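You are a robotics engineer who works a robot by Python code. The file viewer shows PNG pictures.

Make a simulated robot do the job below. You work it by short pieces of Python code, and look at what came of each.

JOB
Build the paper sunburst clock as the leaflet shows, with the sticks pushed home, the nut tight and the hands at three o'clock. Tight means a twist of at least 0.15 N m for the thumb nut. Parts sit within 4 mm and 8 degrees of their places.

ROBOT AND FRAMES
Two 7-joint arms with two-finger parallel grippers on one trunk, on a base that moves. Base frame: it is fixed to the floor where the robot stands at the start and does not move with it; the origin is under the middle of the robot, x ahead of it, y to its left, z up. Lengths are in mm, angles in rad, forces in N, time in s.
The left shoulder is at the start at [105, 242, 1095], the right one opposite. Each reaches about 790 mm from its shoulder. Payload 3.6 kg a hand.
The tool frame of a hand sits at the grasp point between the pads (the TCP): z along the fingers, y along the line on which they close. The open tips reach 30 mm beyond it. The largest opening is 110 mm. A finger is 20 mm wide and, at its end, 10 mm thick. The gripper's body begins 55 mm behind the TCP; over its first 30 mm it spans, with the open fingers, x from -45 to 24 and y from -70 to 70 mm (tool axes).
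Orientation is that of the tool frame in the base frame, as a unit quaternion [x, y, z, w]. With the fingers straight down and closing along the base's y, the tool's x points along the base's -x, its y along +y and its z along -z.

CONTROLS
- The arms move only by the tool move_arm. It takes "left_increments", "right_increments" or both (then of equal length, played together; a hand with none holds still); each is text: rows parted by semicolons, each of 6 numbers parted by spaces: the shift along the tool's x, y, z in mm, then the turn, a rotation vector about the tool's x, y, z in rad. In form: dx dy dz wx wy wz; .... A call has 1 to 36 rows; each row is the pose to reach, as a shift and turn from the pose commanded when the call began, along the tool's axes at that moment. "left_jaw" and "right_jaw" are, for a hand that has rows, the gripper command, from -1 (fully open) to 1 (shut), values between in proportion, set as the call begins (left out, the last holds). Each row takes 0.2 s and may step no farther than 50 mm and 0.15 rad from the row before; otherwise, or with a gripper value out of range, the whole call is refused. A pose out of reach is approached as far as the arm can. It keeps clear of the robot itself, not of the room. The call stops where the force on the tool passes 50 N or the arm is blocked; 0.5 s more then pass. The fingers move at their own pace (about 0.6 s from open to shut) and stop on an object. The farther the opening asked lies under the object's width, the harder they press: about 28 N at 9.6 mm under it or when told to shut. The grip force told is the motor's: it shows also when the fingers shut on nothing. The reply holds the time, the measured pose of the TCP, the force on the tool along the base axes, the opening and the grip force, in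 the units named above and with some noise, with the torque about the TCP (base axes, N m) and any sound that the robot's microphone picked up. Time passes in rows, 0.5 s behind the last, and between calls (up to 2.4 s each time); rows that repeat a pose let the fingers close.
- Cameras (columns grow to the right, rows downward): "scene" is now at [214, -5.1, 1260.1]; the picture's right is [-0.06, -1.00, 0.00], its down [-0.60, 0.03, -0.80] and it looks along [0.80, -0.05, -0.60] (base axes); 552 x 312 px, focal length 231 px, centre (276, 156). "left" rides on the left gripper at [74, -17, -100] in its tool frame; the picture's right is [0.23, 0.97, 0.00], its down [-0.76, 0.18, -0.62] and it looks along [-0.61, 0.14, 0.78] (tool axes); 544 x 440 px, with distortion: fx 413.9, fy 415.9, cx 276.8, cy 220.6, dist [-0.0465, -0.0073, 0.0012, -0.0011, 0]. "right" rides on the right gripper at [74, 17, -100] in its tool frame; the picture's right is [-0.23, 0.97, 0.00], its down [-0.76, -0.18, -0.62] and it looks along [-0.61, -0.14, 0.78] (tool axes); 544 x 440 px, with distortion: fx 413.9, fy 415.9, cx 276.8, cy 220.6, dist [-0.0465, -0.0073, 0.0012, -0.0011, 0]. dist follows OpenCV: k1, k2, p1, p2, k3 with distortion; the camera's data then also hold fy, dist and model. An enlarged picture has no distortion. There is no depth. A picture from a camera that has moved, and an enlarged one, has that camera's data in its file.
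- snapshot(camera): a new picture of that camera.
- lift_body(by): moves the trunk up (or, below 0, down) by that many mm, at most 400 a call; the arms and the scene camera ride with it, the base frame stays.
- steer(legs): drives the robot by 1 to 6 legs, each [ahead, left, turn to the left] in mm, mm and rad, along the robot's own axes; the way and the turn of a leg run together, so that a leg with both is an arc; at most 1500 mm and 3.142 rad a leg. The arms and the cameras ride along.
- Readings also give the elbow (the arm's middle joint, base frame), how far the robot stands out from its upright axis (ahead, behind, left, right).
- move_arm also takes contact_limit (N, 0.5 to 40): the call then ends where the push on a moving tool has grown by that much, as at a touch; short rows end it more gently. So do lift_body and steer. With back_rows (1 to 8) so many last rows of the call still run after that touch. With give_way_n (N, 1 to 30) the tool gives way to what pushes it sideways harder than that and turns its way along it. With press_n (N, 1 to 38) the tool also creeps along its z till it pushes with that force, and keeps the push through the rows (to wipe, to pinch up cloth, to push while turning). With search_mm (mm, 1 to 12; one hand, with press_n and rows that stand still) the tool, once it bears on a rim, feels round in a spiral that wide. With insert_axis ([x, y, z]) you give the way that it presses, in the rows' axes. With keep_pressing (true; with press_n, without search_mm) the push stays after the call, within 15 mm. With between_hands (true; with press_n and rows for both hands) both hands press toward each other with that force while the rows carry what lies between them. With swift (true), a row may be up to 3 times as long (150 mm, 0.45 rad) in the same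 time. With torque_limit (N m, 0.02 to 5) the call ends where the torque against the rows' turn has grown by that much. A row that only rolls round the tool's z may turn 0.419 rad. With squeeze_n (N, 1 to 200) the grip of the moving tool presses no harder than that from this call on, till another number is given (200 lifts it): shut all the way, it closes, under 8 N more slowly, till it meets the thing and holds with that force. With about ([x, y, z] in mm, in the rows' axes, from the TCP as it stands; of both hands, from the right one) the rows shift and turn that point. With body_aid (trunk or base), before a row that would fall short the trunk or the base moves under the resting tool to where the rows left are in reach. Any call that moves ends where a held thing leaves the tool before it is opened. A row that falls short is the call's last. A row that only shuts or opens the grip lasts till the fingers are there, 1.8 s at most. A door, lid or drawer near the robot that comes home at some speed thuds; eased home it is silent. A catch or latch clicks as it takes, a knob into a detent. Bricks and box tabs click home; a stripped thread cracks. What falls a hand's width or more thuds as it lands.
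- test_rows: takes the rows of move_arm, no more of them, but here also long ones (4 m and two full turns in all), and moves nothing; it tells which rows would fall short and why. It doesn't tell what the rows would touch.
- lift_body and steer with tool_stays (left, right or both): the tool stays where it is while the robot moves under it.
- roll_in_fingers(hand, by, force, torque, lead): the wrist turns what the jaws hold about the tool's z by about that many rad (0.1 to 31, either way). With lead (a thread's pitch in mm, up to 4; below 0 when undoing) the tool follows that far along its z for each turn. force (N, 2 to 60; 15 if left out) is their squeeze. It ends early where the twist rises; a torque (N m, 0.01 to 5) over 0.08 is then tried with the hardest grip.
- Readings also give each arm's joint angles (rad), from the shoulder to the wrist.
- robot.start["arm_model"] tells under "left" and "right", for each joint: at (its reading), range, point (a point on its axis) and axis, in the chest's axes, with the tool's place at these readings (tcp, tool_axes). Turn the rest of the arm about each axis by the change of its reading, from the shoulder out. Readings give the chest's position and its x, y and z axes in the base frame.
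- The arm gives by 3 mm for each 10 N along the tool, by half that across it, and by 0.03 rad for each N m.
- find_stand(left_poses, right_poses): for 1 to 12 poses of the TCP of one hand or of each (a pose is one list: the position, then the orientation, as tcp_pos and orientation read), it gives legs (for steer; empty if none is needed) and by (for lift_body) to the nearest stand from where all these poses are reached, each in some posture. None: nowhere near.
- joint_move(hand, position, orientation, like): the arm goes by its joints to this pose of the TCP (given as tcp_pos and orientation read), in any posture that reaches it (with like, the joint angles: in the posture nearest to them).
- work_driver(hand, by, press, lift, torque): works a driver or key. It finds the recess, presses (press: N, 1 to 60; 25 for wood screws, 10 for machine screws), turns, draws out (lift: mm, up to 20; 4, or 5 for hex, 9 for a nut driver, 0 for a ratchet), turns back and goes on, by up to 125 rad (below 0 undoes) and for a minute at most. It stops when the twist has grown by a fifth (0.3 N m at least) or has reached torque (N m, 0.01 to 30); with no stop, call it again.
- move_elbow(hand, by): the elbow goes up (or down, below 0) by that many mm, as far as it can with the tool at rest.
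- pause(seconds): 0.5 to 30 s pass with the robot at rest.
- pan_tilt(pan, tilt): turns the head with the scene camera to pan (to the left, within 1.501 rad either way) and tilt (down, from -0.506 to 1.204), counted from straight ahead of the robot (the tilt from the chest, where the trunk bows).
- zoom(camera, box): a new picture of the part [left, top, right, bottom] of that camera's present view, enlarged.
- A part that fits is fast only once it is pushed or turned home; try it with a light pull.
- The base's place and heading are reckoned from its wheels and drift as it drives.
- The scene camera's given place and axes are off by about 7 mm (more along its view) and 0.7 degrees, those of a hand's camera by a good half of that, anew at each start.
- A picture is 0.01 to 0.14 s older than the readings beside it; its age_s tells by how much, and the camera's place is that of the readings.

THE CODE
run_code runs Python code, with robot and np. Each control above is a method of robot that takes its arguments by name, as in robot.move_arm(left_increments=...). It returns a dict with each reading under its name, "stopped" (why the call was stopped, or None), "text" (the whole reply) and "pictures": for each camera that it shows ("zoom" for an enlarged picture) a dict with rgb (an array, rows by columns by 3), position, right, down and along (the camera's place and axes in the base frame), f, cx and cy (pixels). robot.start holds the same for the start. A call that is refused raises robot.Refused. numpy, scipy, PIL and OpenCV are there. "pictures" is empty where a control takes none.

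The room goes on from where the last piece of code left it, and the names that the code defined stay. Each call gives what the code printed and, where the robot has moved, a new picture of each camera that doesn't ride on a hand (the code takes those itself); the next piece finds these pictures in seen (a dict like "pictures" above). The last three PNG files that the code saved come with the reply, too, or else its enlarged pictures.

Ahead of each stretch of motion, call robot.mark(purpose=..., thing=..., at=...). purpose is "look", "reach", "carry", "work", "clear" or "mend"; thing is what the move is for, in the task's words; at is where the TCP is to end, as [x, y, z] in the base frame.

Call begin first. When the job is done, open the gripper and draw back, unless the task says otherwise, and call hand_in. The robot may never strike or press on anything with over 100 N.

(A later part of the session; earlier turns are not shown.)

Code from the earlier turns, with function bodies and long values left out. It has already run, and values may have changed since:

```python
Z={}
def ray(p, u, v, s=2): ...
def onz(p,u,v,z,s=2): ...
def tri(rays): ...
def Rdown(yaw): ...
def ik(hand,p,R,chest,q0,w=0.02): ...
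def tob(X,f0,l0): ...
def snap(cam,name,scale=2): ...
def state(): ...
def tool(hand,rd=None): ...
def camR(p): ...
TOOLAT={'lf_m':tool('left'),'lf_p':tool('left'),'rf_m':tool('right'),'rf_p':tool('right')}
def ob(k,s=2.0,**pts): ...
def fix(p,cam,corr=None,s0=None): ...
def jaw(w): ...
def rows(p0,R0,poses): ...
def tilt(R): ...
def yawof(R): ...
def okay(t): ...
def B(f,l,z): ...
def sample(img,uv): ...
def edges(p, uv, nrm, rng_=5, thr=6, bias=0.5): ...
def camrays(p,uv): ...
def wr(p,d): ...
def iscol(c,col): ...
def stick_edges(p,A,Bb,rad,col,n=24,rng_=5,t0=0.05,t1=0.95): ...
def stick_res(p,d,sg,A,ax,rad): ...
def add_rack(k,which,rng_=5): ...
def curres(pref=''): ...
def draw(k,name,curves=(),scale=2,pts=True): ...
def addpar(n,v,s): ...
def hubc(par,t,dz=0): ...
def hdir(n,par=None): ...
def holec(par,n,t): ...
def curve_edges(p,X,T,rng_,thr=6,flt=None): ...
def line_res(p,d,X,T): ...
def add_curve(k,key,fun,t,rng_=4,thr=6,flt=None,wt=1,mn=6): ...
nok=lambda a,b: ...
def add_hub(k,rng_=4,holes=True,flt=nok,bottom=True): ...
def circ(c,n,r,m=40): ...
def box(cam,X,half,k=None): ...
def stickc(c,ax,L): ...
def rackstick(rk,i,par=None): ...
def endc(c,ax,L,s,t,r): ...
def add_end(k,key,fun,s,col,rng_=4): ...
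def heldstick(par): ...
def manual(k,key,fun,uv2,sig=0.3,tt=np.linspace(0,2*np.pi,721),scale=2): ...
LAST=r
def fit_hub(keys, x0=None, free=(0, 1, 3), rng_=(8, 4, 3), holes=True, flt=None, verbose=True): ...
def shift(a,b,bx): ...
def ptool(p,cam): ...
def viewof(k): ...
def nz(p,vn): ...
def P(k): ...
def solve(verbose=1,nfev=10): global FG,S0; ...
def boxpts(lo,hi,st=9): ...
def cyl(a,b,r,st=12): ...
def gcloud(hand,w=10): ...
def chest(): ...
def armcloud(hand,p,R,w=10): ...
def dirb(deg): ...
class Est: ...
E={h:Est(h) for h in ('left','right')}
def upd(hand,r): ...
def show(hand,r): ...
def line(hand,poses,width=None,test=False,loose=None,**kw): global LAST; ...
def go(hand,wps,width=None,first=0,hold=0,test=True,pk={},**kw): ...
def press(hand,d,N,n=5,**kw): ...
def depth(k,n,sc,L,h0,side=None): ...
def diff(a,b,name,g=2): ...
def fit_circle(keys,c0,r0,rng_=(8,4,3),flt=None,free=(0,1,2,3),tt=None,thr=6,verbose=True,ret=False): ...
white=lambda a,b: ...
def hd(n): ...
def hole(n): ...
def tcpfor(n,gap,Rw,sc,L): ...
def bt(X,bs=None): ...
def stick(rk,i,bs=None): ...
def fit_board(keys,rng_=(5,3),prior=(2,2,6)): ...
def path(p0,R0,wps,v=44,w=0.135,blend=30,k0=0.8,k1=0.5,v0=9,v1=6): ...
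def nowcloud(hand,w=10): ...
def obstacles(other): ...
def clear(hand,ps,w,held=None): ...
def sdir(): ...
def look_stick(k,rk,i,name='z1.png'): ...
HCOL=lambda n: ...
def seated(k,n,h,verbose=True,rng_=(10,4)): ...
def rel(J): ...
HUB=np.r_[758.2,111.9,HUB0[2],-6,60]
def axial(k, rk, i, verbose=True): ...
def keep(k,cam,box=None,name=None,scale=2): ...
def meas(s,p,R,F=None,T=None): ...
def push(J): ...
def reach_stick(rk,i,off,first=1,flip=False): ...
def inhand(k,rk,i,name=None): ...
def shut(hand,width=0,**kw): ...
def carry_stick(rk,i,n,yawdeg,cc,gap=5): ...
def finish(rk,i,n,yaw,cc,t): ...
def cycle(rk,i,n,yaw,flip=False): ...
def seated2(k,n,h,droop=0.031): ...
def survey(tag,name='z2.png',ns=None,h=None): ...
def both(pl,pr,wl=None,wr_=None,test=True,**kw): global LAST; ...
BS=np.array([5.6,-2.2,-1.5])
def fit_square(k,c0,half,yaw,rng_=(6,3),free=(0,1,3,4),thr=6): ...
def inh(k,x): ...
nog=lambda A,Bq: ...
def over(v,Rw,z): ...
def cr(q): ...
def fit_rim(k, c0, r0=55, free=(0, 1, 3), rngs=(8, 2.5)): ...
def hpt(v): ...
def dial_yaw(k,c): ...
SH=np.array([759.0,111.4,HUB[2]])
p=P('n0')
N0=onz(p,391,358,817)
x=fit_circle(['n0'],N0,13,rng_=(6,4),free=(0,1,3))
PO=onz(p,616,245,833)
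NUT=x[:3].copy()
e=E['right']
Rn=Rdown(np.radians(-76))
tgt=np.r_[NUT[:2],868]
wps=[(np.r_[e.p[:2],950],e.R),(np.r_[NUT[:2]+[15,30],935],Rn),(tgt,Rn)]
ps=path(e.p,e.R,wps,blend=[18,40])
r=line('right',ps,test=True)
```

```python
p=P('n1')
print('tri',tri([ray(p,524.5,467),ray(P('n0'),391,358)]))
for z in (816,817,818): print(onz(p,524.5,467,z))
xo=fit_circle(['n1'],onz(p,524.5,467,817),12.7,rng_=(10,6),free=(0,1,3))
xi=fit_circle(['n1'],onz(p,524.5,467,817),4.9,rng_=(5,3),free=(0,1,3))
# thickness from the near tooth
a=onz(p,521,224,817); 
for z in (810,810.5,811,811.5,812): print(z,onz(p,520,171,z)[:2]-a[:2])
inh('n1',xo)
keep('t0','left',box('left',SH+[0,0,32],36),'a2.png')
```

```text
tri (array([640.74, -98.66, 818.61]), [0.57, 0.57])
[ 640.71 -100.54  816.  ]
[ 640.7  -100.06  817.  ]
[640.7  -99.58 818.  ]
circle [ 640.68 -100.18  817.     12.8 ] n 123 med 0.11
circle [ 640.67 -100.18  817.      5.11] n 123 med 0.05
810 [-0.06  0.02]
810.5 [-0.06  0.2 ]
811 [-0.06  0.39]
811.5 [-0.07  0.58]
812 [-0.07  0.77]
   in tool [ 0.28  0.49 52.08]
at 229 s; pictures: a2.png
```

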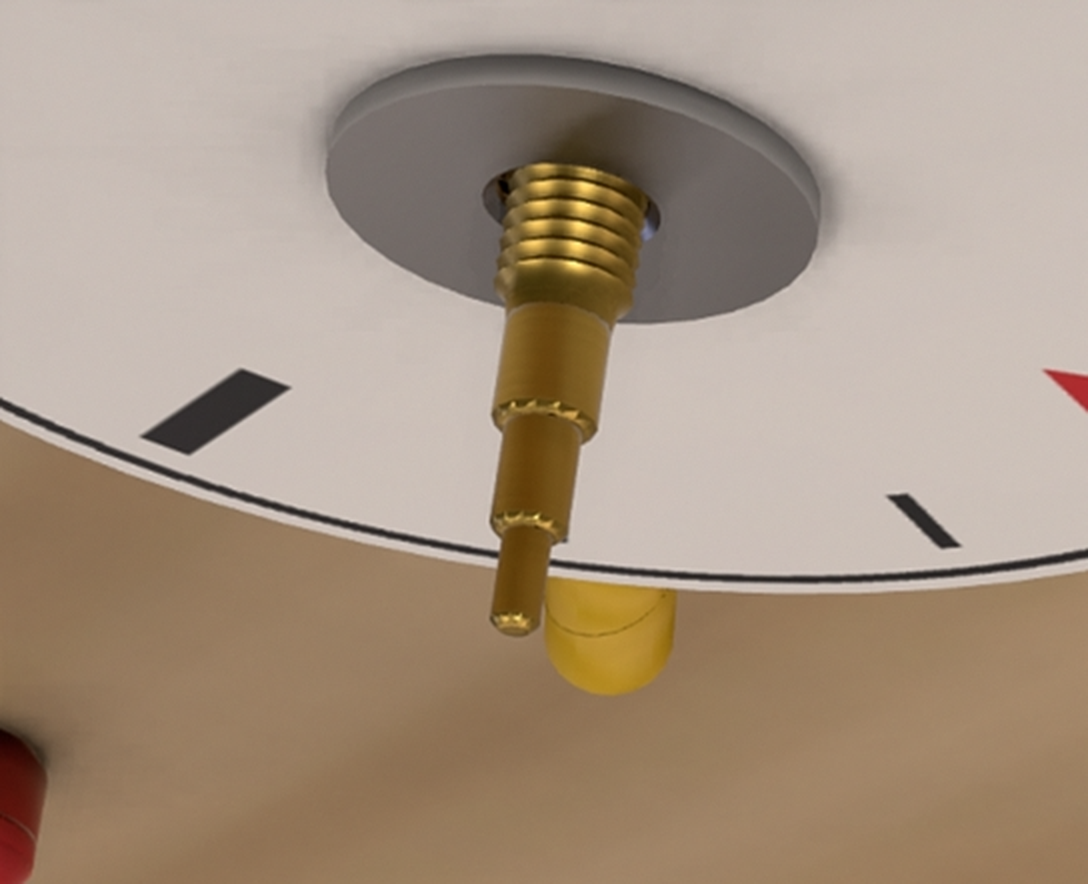

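```python
e=E['right']
tg=e.p+e.R@np.array([1.3,0.7,0]); tg[2]=842.7
robot.mark(purpose='reach',thing='thumb nut',at=[float(a) for a in tg])
r=go('right',[(tg,Rn)])
keep('n2','right',box('right',np.r_[tg[:2],818],80),'a1.png')
p=P('n2')
xi=fit_circle(['n2'],np.r_[tg[:2],818],5.05,rng_=(14,6,3),free=(0,1,3)); inh('n2',xi)
```

```text
right t 230.5 p [642.7 -97.9 841.3] est [641.99 -98.03 842.33] yaw -76.06 tilt [ 0.   -0.01] F [0.7, 0.1, 0.4]  T [0.01, 0.0, 0.02] w 41.8 g 0.1
circle [641.11 -97.9  818.     5.03] n 123 med 0.05
   in tool [ 0.72 -0.77 24.28]
at 230 s; pictures: scene, a1.png
```

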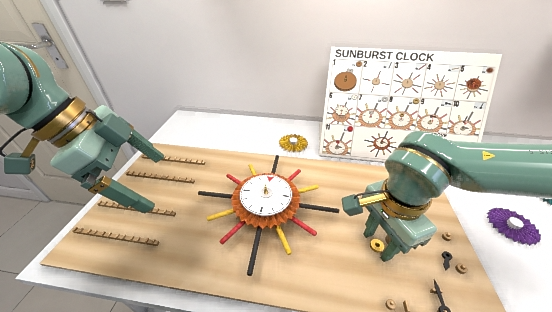

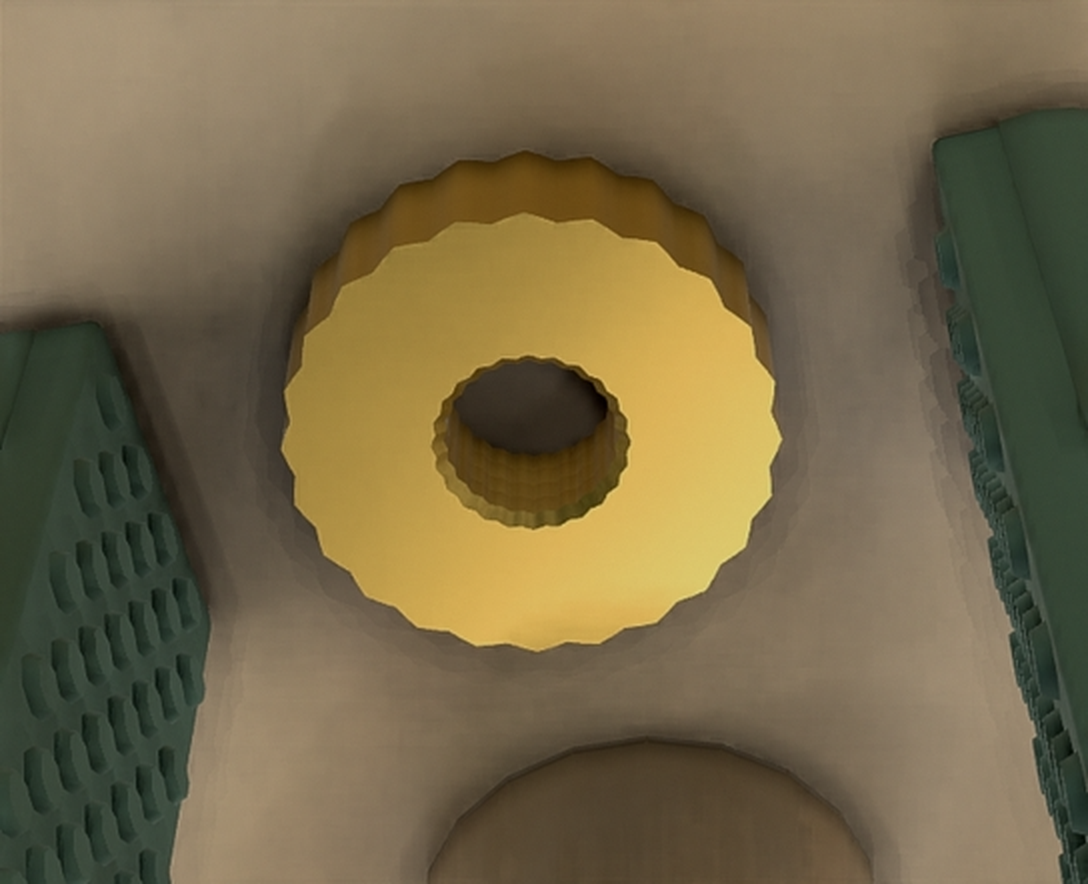

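```python
e=E['right']
r=shut('right',0)
assert 21<r['right_grip_width']<28
keep('n3','right',box('right',np.r_[e.p[:2],818],80),'a1.png')
t,R=TOOLAT['n3']
c0=t+R@np.array([0.7,0,24.3])
xi=fit_circle(['n3'],c0,5.05,rng_=(14,6,3),free=(0,1,3)); vN=inh('n3',xi)
```

```text
right t 231.2 p [642.3 -97.8 841.3] est [641.97 -98.05 842.16] yaw -76.09 tilt [ 0.   -0.01] F [0.2, -0.6, 0.6] [-0.05, 0.11, 0.07] T [-0.01, 0.01, 0.03] w 23.7 g 28.0
circle [641.44 -98.24 817.97   5.05] n 123 med 0.05
   in tool [ 0.17 -0.1  24.3 ]
at 231 s; pictures: scene, a1.png
```

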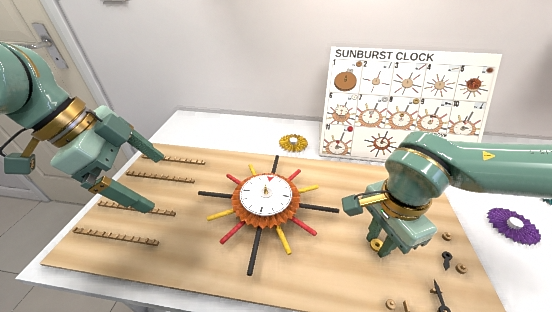

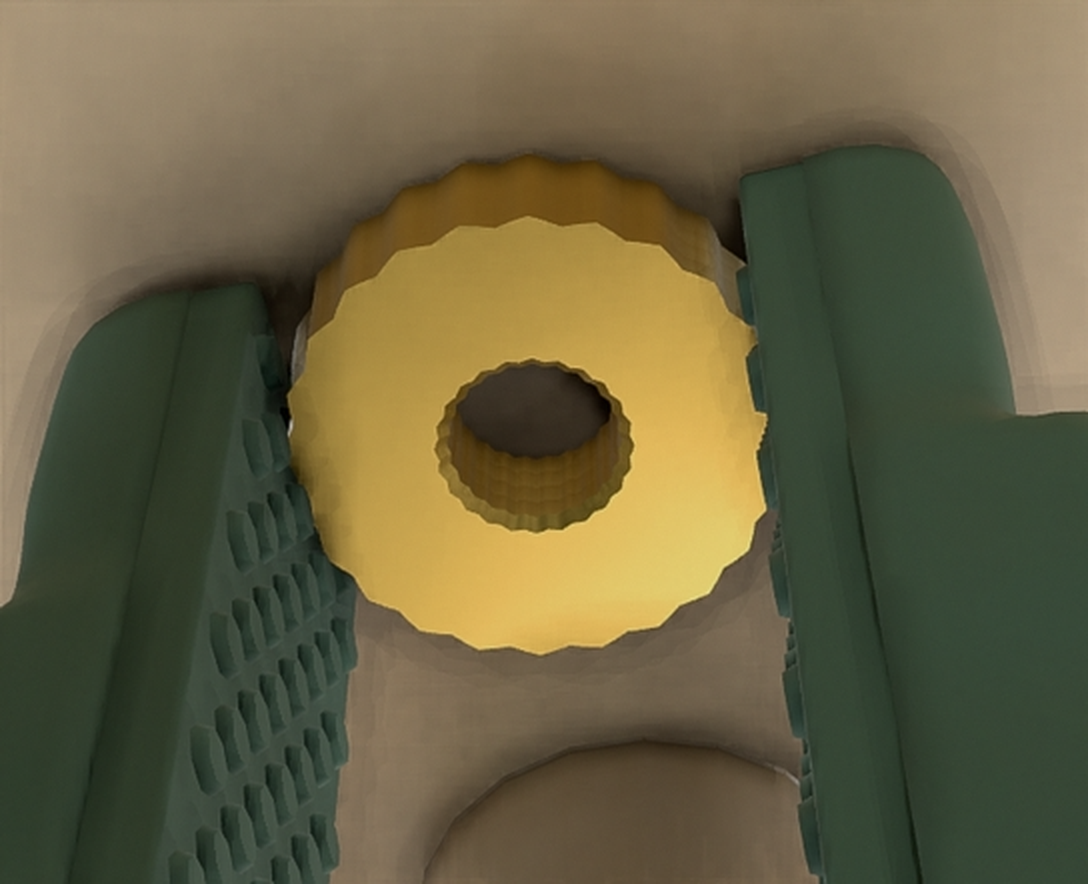

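```python
e=E['right']
vNb=vN+np.array([0,0,7.0])
SPX=np.array([759.4,110.4])+(Rdown(np.radians(-80.9))@np.array([0.2,0.05,0]))[:2]
print(SPX)
def overS(v,Rw,z): return np.r_[SPX,847.5+z]-Rw@v
a=overS(vNb,Rn,70); b=overS(vNb,Rn,49)
robot.mark(purpose='carry',thing='thumb nut',at=[float(q) for q in overS(vNb,Rn,25)])
wps=[(np.r_[e.p[:2],900],Rn),(np.r_[a[:2]+[-30,-55],955],Rn),(a,Rn),(b,Rn)]
ps=path(e.p,e.R,wps,blend=[30,40,14],v1=4); print(np.array([p for p,_ in ps]).round())
r=line('right',ps,test=True)
keep('n4','right',box('right',hpt(vN),60),'a1.png')
keep('n5','left',box('left',SH+[0,0,42],45),'a2.png')
```

```text
[759.42 110.61]
[[642. -98. 854.]
 [642. -97. 880.]
 [655. -75. 908.]
 [675. -41. 921.]
 [694.  -7. 933.]
 [713.  27. 945.]
 [733.  61. 952.]
 [747.  87. 951.]
 [756. 104. 949.]
 [759. 110. 940.]
 [760. 110. 933.]
 [760. 110. 928.]]
right t 233.9 p [759.1 113.1 926.7] est [759.13 111.63 927.52] yaw -76.07 tilt [0.01 0.  ] F [0.0, -0.4, -0.1]  T [0.01, 0.01, 0.01] w 23.7 g 27.7
at 234 s; pictures: scene, a1.png, a2.png
```

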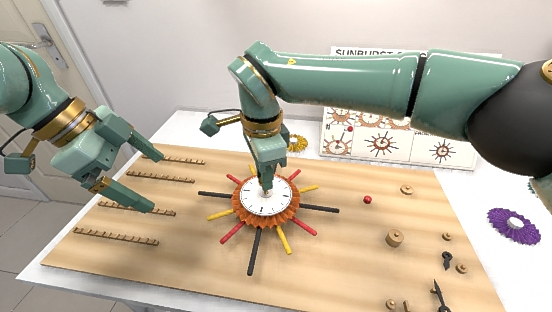

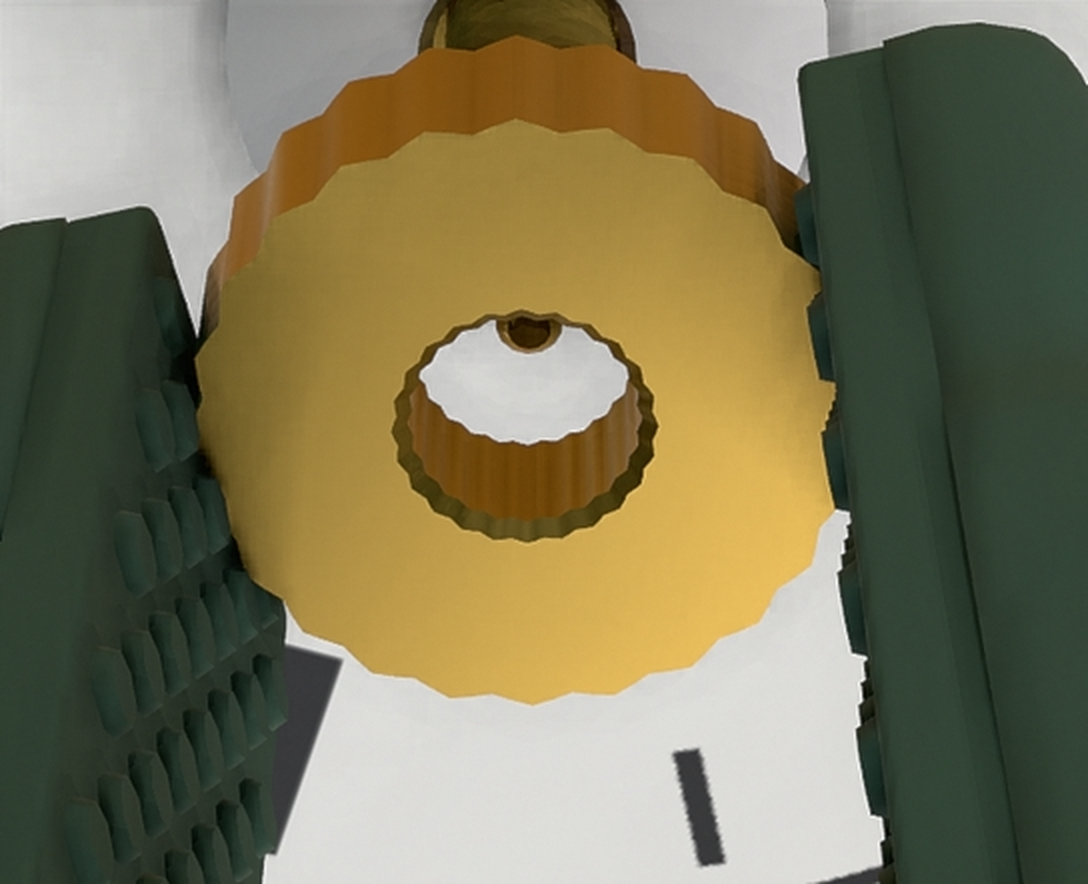

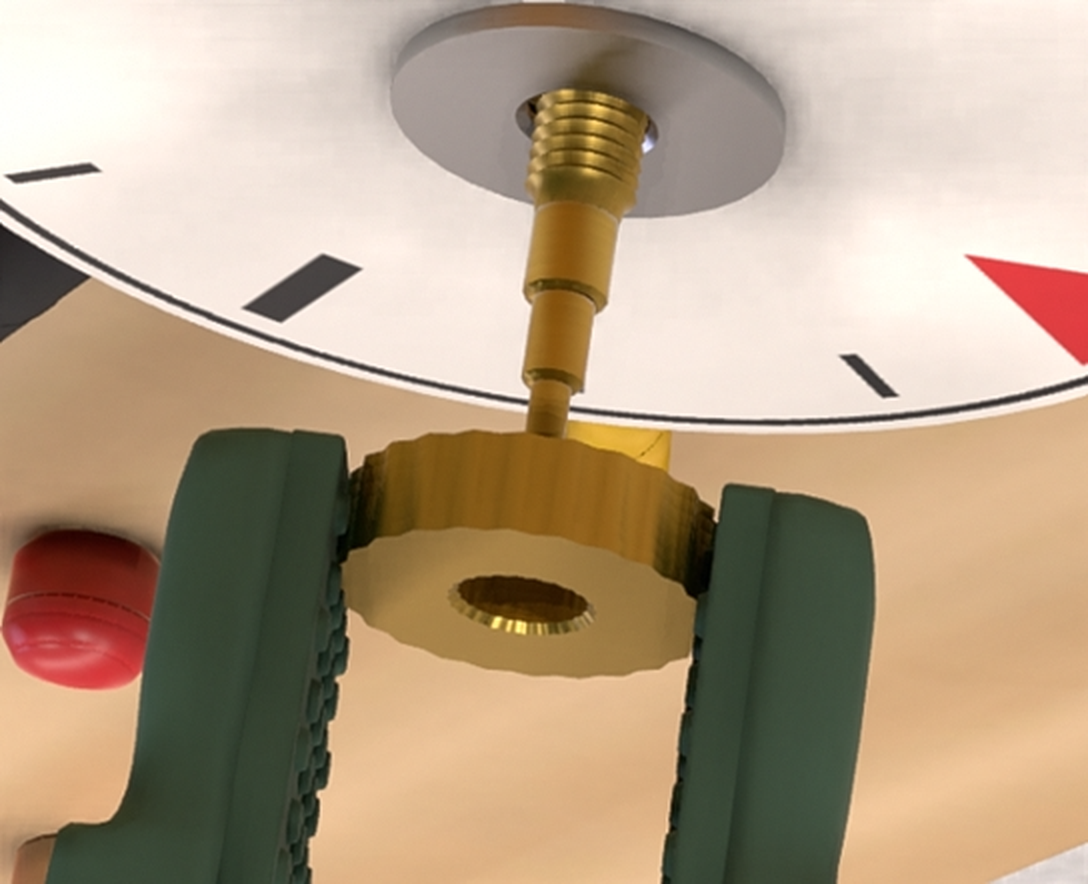

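```python
def remap(k0,k1,u,v):
    a,b=Z[k0],Z[k1]
    f=lambda u,ca,cb:((((u+0.5)/2-0.5)-ca)/a['f']*b['f']+cb+0.5)*2-0.5
    return f(u,a['cx'],b['cx']),f(v,a['cy'],b['cy'])
print(Z['t0']['f'],Z['t0']['cx'],Z['t0']['cy'],Z['n5']['f'],Z['n5']['cx'],Z['n5']['cy'],Z['t0']['along'],Z['n5']['along'])
print('check arbor top',remap('t0','n5',545,420),'pin',remap('t0','n5',514,625))
H_=tri([ray(P('n4'),525.5,426),ray(P('n5'),522,603)]); T_=tri([ray(P('n4'),529,329),ray(P('n5'),*remap('t0','n5',514,625))])
print(H_,T_,T_[0]-H_[0])
t,R=TOOLAT['n4']; print(R.T@(H_[0]-t),R.T@(T_[0]-t))
```

```text
3122.2 528.5 373.0 2497.8 488.5 276.9 [ 0.25 -0.88 -0.4 ] [ 0.25 -0.88 -0.4 ]
check arbor top (567.4934341169687, 293.0958170520786) pin (542.6930369611171, 457.0984434052911)
(array([758.61, 111.8 , 901.76]), [0.34, 0.34]) (array([758.85, 109.56, 889.87]), [0.44, 0.44]) [  0.24  -2.24 -11.9 ]
[-0.75  0.09 26.05] [-3.01 -0.23 37.94]
at 234 s; pictures: none, as the robot has not moved
```

```python
e=E['right']; p0=e.p.copy()
xy=(p0+e.R@np.array([-1.9,-0.3,0]))[:2]
zt=847.5+31.3+29
ps=[(np.r_[xy,z],Rn) for z in np.linspace(p0[2],zt,6)[1:]]
r=line('right',ps,contact_limit=3)
keep('n4','right',box('right',hpt(vN),60),'a1.png')
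keep('n5','left',box('left',SH+[0,0,32],45),'a2.png')
```

```text
right t 235.3 p [760.6 109.9 908. ] est [759.56 109.78 908.01] yaw -76.03 tilt [-0.03  0.02] F [0.0, 0.7, -1.6]  T [0.0, -0.01, 0.02] w 23.7 g 27.9
at 235 s; pictures: scene, a1.png, a2.png
```

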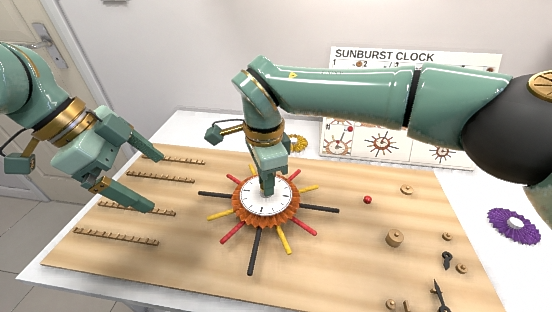

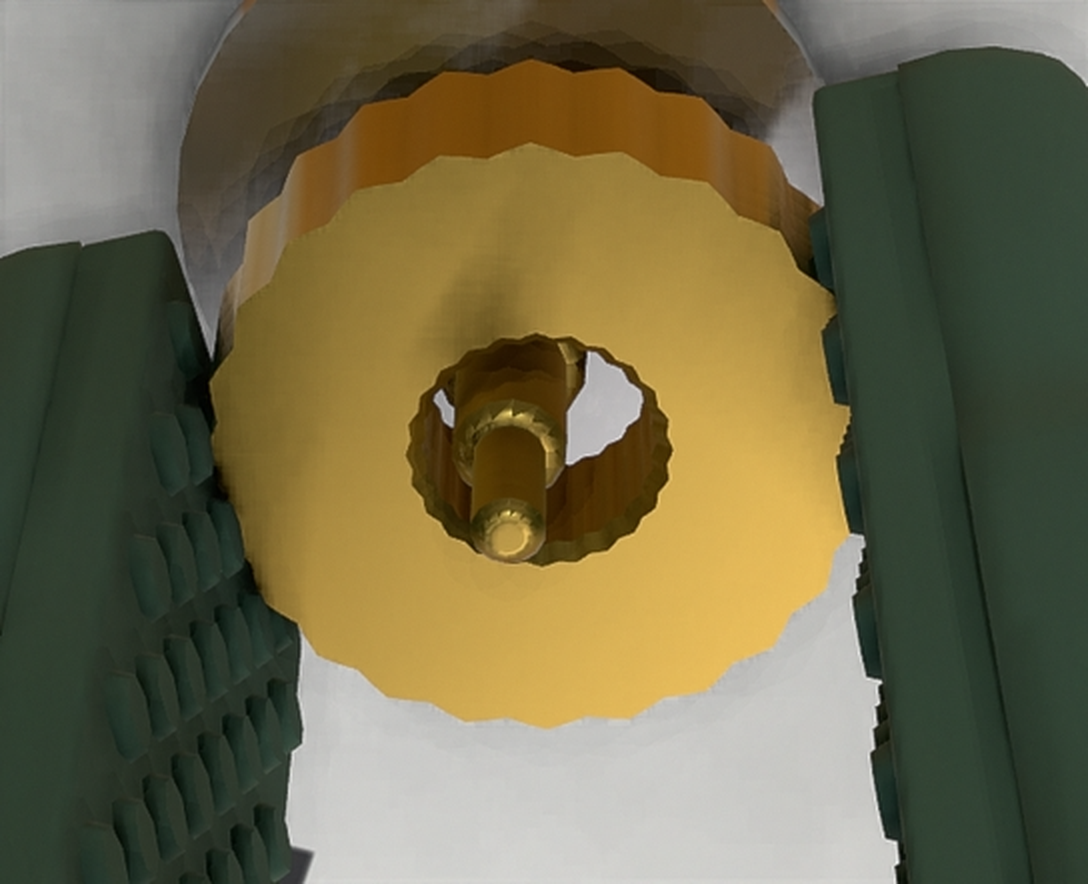

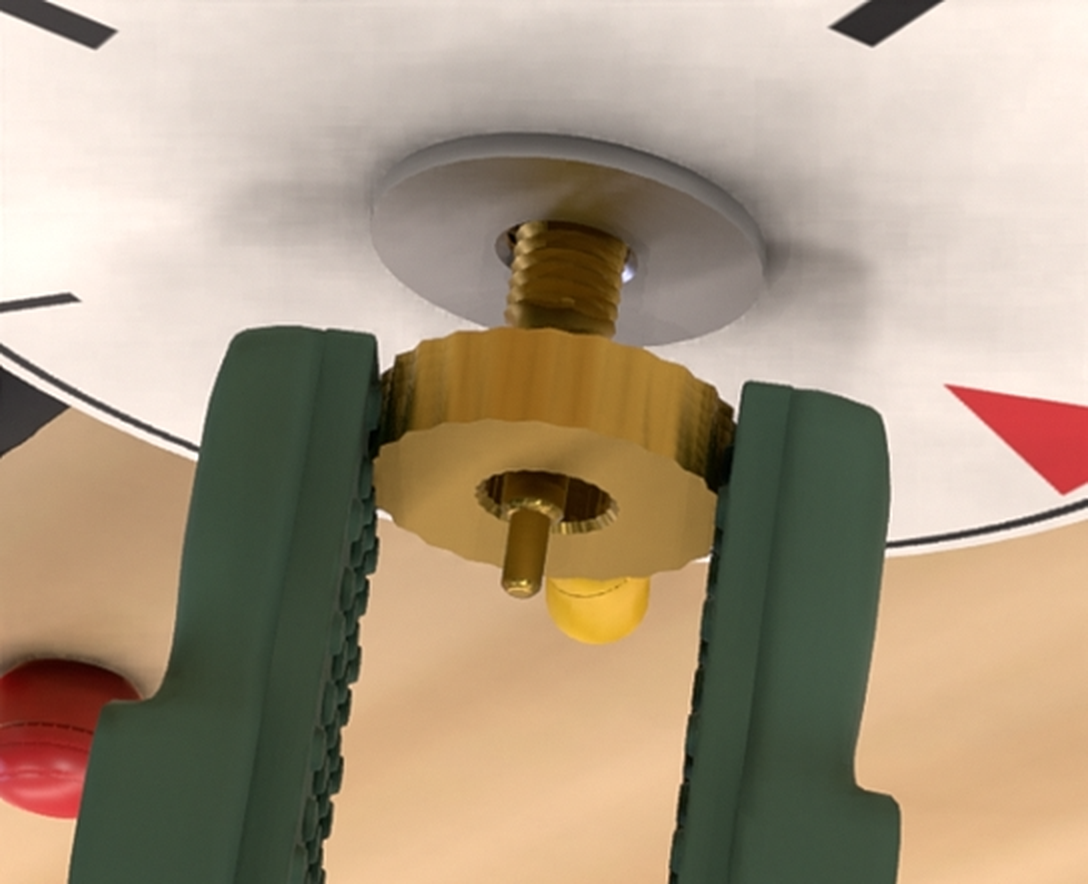

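```python
H_=tri([ray(P('n4'),540.5,449),ray(P('n5'),547,501)]); T_=tri([ray(P('n4'),508,536),ray(P('n5'),520.5,589)]); A_=tri([ray(P('n4'),510,449),ray(P('n5'),531,514)])
print(H_,T_,T_[0]-H_[0],A_[0]-H_[0])
t,R=TOOLAT['n4']; print(R.T@(H_[0]-t),R.T@(T_[0]-t),R.T@(A_[0]-t))
```

```text
(array([759.69, 109.36, 882.96]), [0.4, 0.4]) (array([758.57, 109.92, 890.24]), [0.48, 0.48]) [-1.11  0.56  7.28] [-1.17  0.99  1.72]
[-0.53  0.22 25.74] [ 0.27 -0.74 18.46] [ 0.71 -0.68 24.02]
at 235 s; pictures: none, as the robot has not moved
```

```python
e=E['right']; p0=e.p.copy()
xy=p0[:2]+np.array([-1.05,0.75])
ps=[(np.r_[xy,p0[2]-d],Rn) for d in (1,2.5,4,5,6,7,8,9)]
r=line('right',ps,contact_limit=2.5)
keep('n4','right',box('right',hpt(vN),60),'a1.png')
keep('n5','left',box('left',SH+[0,0,32],45),'a2.png')
```

```text
right t 237.5 p [758.7 111.  901.2] est [758.53 110.54 900.95] yaw -75.88 tilt [-0.   -0.02] F [0.3, -0.4, 0.8]  T [0.0, -0.02, 0.02] w 23.7 g 28.1
    ["stopped in row 8 (right hand): the force on the tool changed by as much as was asked; the commanded pose now lies on the row's line, as far along as the tool got"]
at 238 s; pictures: scene, a1.png, a2.png
```

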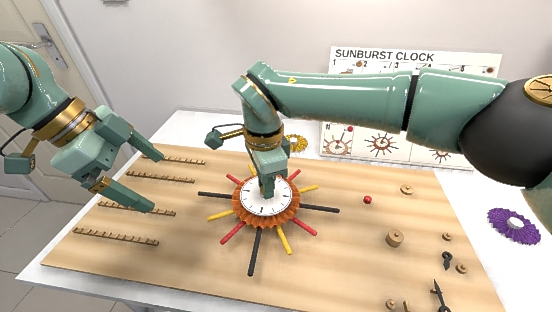

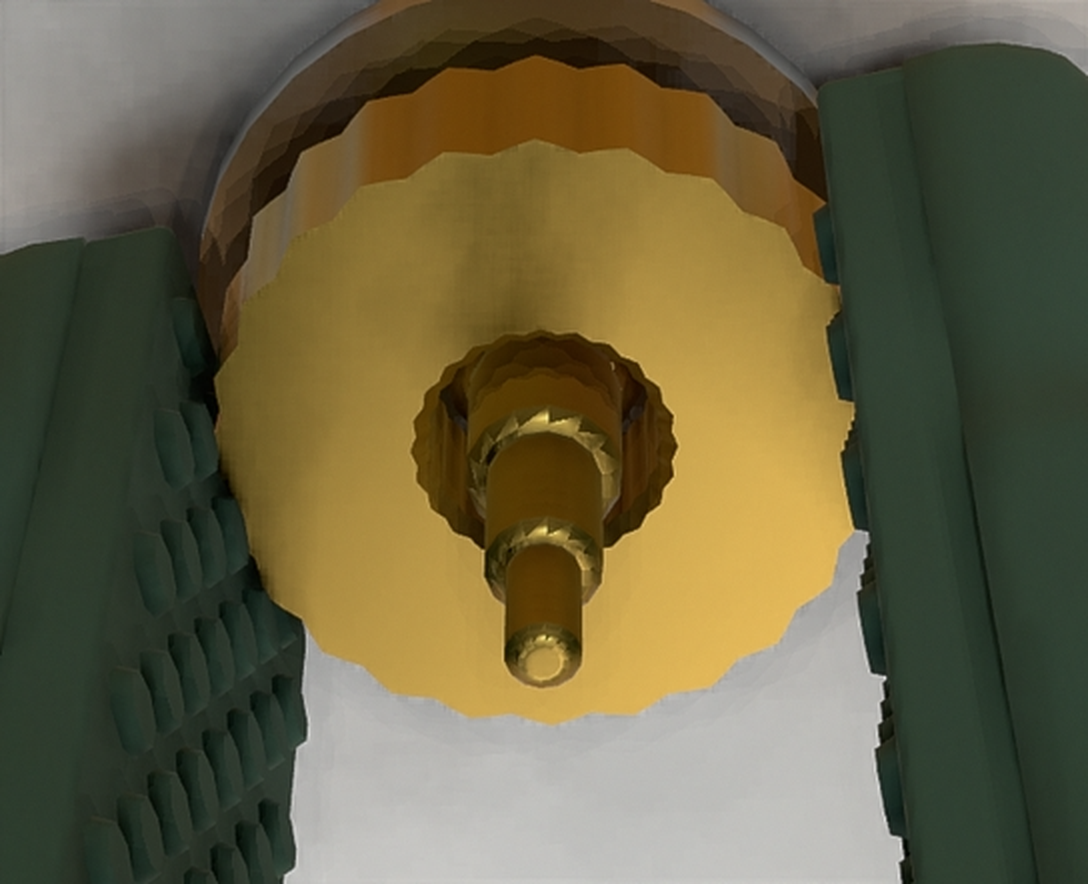

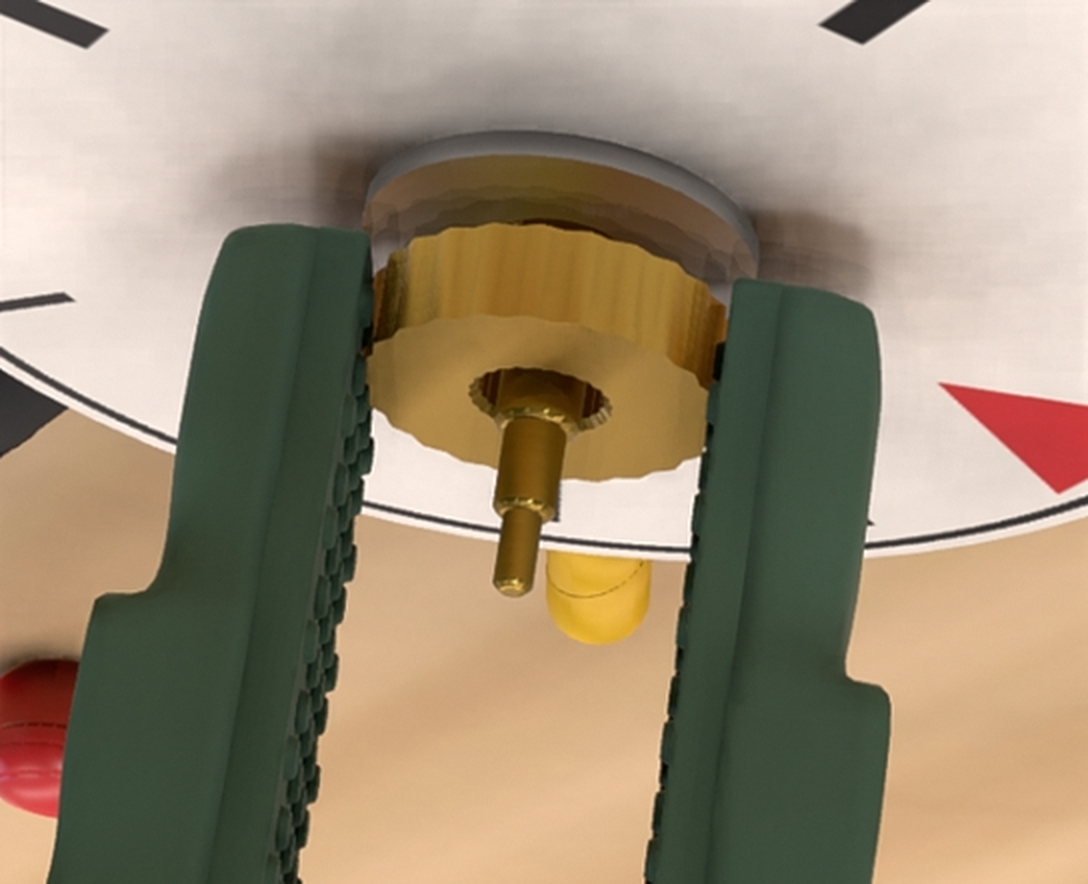

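```python
e=E['right']
robot.mark(purpose='work',thing='thumb nut',at=[float(e.p[0]),float(e.p[1]),896.0])
r=robot.roll_in_fingers(hand='right',by=6.3,force=15,torque=0.2,lead=1.25); LAST=r
print(r['text'])
keep('n6','right',box('right',np.r_[SPX,876],60),'a1.png')
keep('n7','left',box('left',SH+[0,0,32],45),'a2.png')
```

```text
time_s: 254.5
left_tcp_pos: [734.5, 318.6, 975.4]
left_orientation: [0.642, 0.727, -0.161, 0.183]
left_force: [-0.5, -0.3, -0.5]
left_mean force: [0.06, 0.09, 0.25]
left_wrist_torque: [0.01, -0.01, -0.02]
left_grip_width: 109.9
left_grasp_force: 0.1
left_joint angles: [1.916, 1.346, -1.504, 2.133, 2.295, -1.475, 0.016]
left_elbow: [555.3, 642.7, 1105.9]
right_tcp_pos: [758.9, 112.4, 900.1]
right_orientation: [0.782, -0.623, 0.002, 0.001]
right_force: [-0.2, 0.0, 0.2]
right_mean force: [-0.1, 0.17, 0.03]
right_wrist_torque: [0.02, -0.01, 0.01]
right_grip_width: 37.8
right_grasp_force: 0.0
right_joint angles: [1.908, -0.105, -1.719, 1.14, -1.97, 1.77, 1.765]
right_elbow: [573.6, -107.6, 1114.7]
trunk travel left (down, up): [-211.0, 552.0]
robot x, y, heading: [218.6, 175.2, -0.263]
stands out: [597.0, 323.0, 606.0, 300.0]
chest position: [303.9, 150.5, 1095.1]
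chest axes: [[0.9374, -0.2512, -0.2412], [0.2588, 0.9659, -0.0002], [0.233, -0.0622, 0.9705]]
head pan, tilt: [0.15, 0.7]
fingers rolled: 6.301
strokes: 3
at 255 s; pictures: scene, a1.png, a2.png
```

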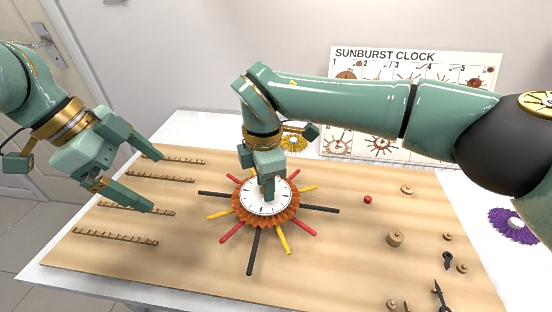

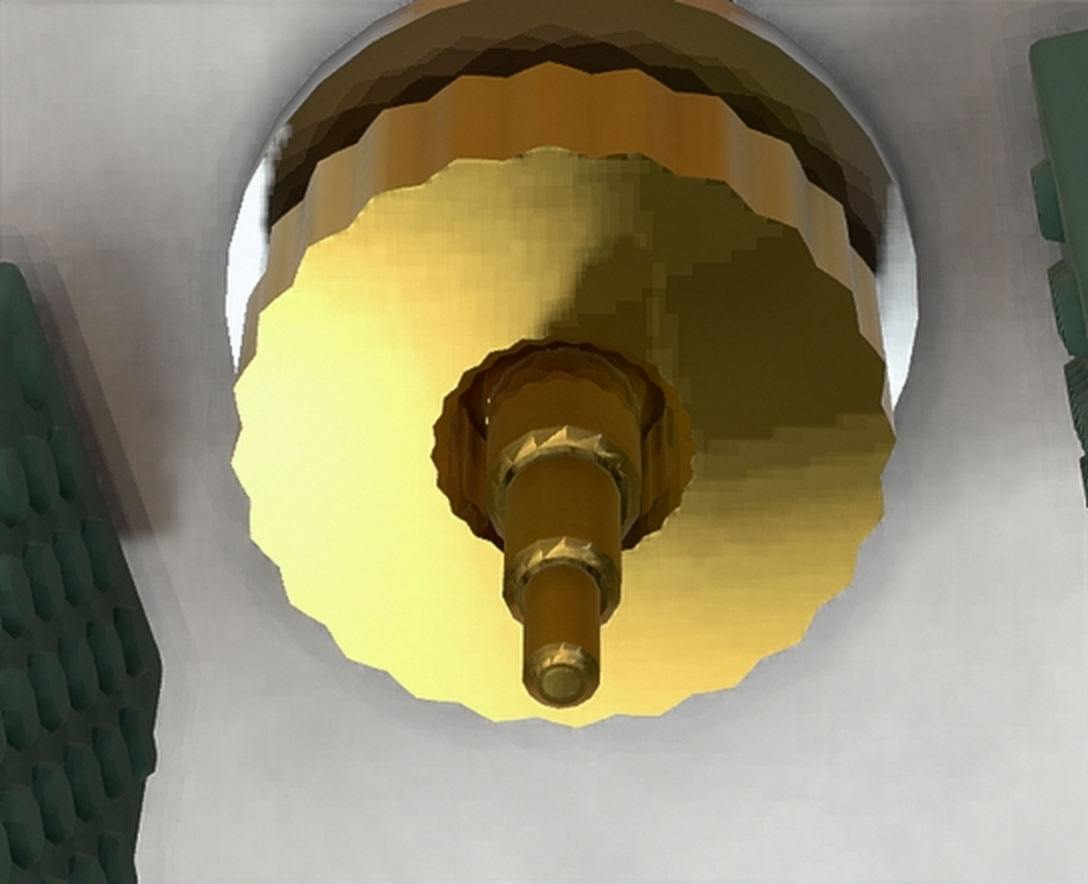

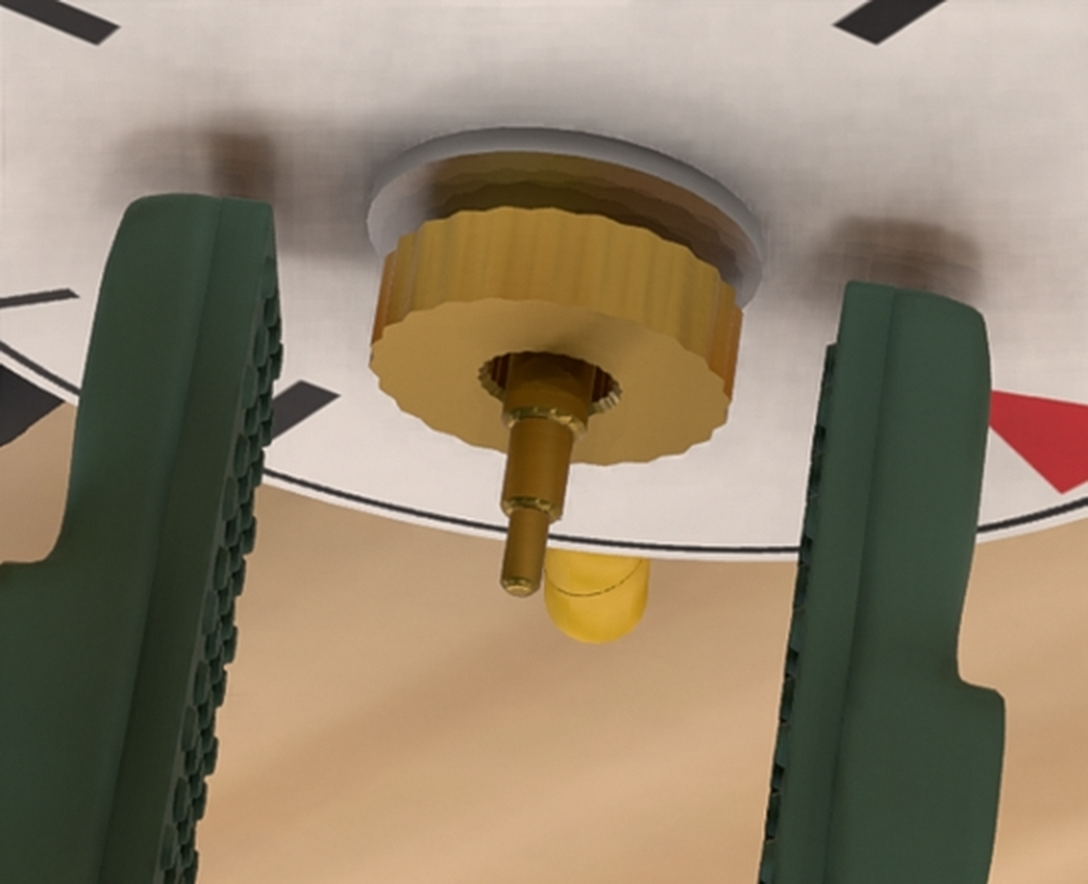

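```python
r=robot.roll_in_fingers(hand='right',by=24,force=15,torque=0.2,lead=1.25); LAST=r
print('\n'.join(l for l in r['text'].split('\n') if not l.startswith('left_')))
keep('s1','scene',[210,165,324,229],'a3.png')
keep('n6','right',box('right',np.r_[SPX,873],60),'a1.png')
keep('n7','left',box('left',SH+[0,0,32],45),'a2.png')
```

```text
time_s: 327.3
right_tcp_pos: [759.9, 112.2, 898.5]
right_orientation: [-0.557, 0.831, -0.002, -0.001]
right_force: [-0.5, -0.1, 0.4]
right_mean force: [-0.12, 0.1, -0.12]
right_wrist_torque: [0.01, 0.01, -0.04]
right_grip_width: 38.0
right_grasp_force: 0.1
right_joint angles: [1.979, -0.127, -1.841, 1.129, -1.796, 1.662, 2.407]
right_elbow: [569.5, -101.8, 1135.8]
trunk travel left (down, up): [-209.0, 554.0]
robot x, y, heading: [218.6, 175.2, -0.263]
stands out: [595.0, 323.0, 606.0, 301.0]
chest position: [304.0, 150.5, 1095.1]
chest axes: [[0.9374, -0.2512, -0.2412], [0.2588, 0.9659, -0.0002], [0.2331, -0.0622, 0.9705]]
head pan, tilt: [0.15, 0.7]
fingers rolled: 19.391
strokes: 8
stopped: the twist at the wrist rose to the torque asked for
at 327 s; pictures: scene, a3.png, a1.png, a2.png
```

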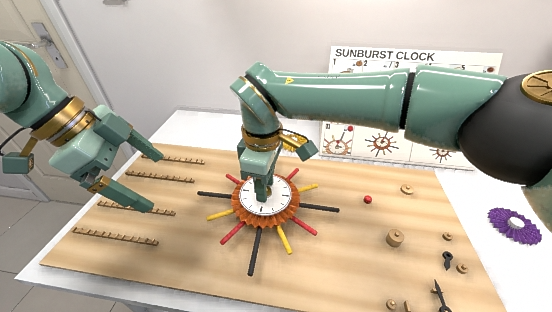

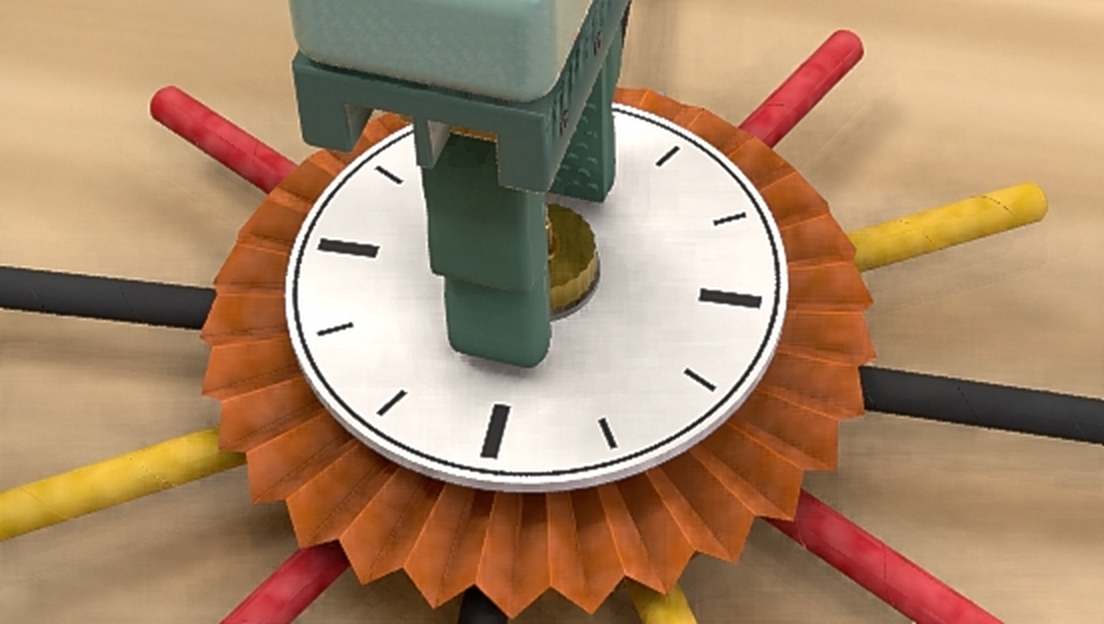

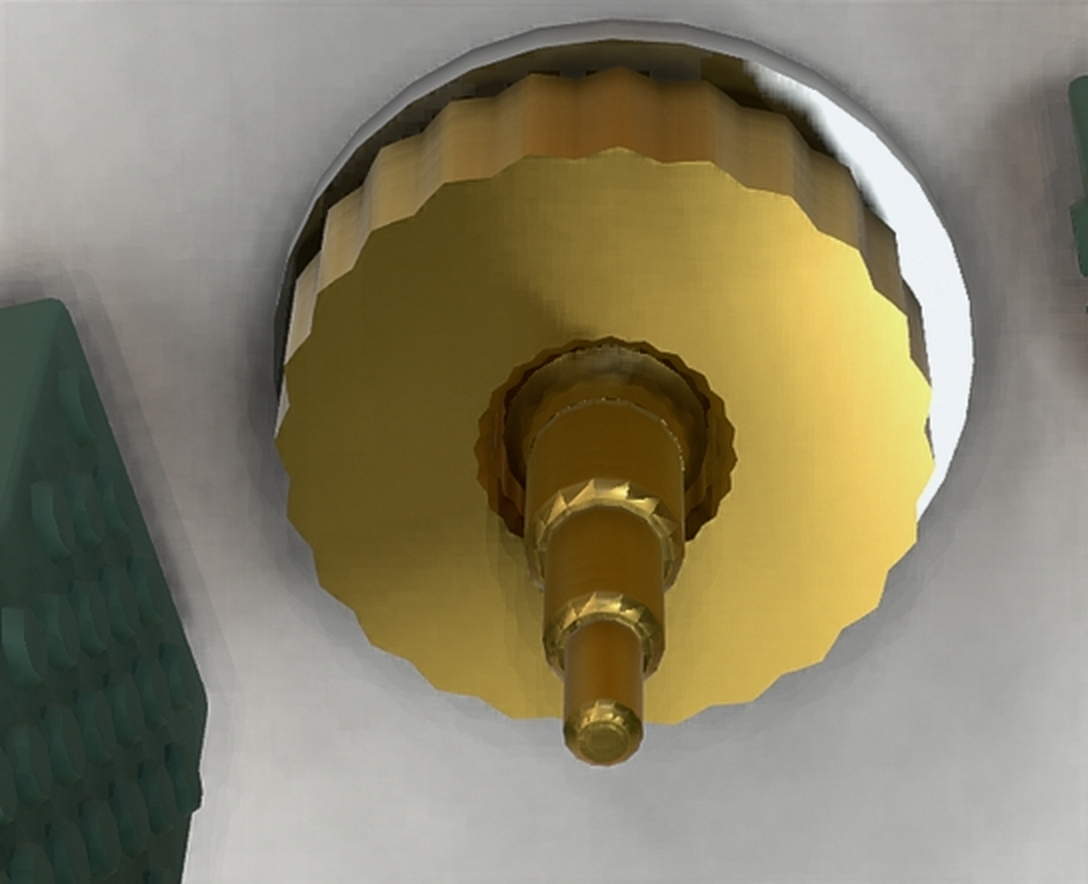

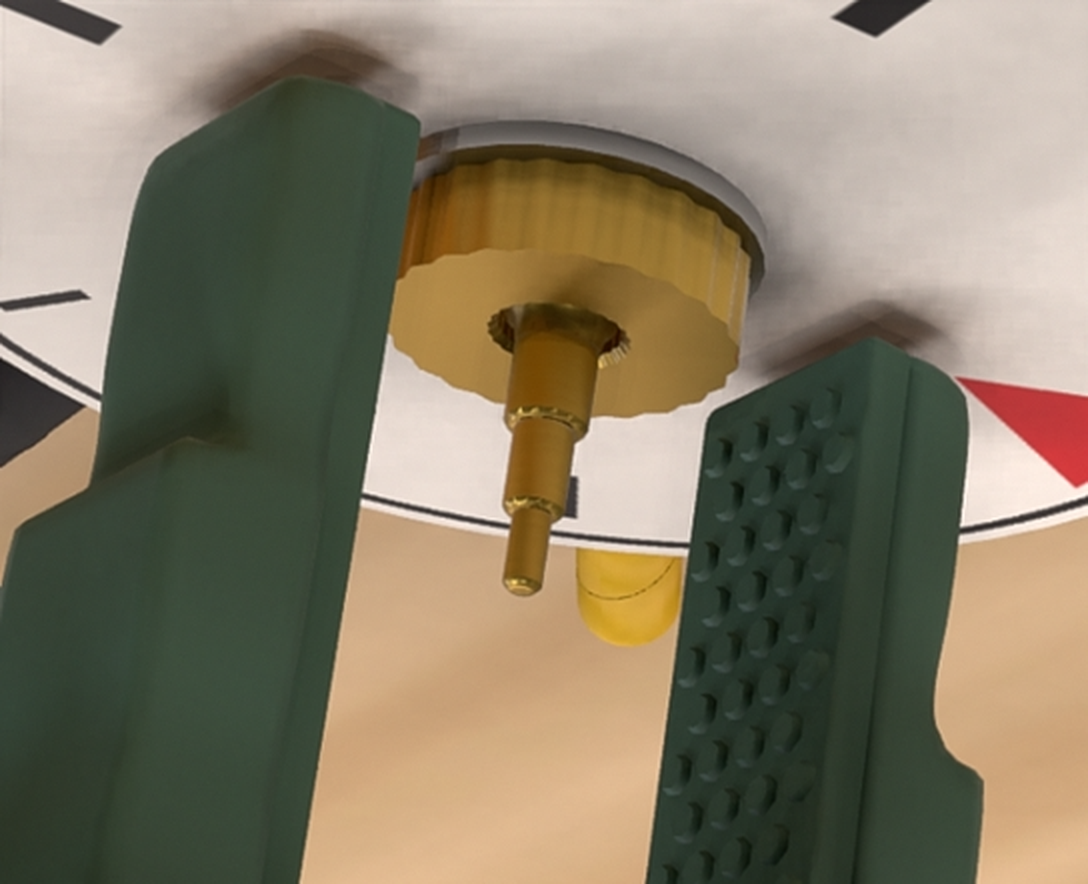

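```python
E['right']=Est('right'); 
print(E['right'].p,np.degrees(yawof(E['right'].R)))
c=fit_rim('s1',SH+[0,0,16.5],free=(0,1)); print(dial_yaw('s1',c[:3]))
keep('h0','scene',[412,235,486,277],'a1.png')
keep('h1','scene',[385,255,486,312],'a2.png')
keep('a0','scene',None,'a0.png')
print(BS,HUB)
```

```text
[759.9 112.2 898.5] 67.66581150972108
rim [758.67 111.79 863.99  55.  ] n 154 med 0.17
[ 0.53 -1.35 -1.52 -0.91]
[ 5.6 -2.2 -1.5] [758.6  112.   847.49  -5.7   60.  ]
at 327 s; pictures: a1.png, a2.png, a0.png
```

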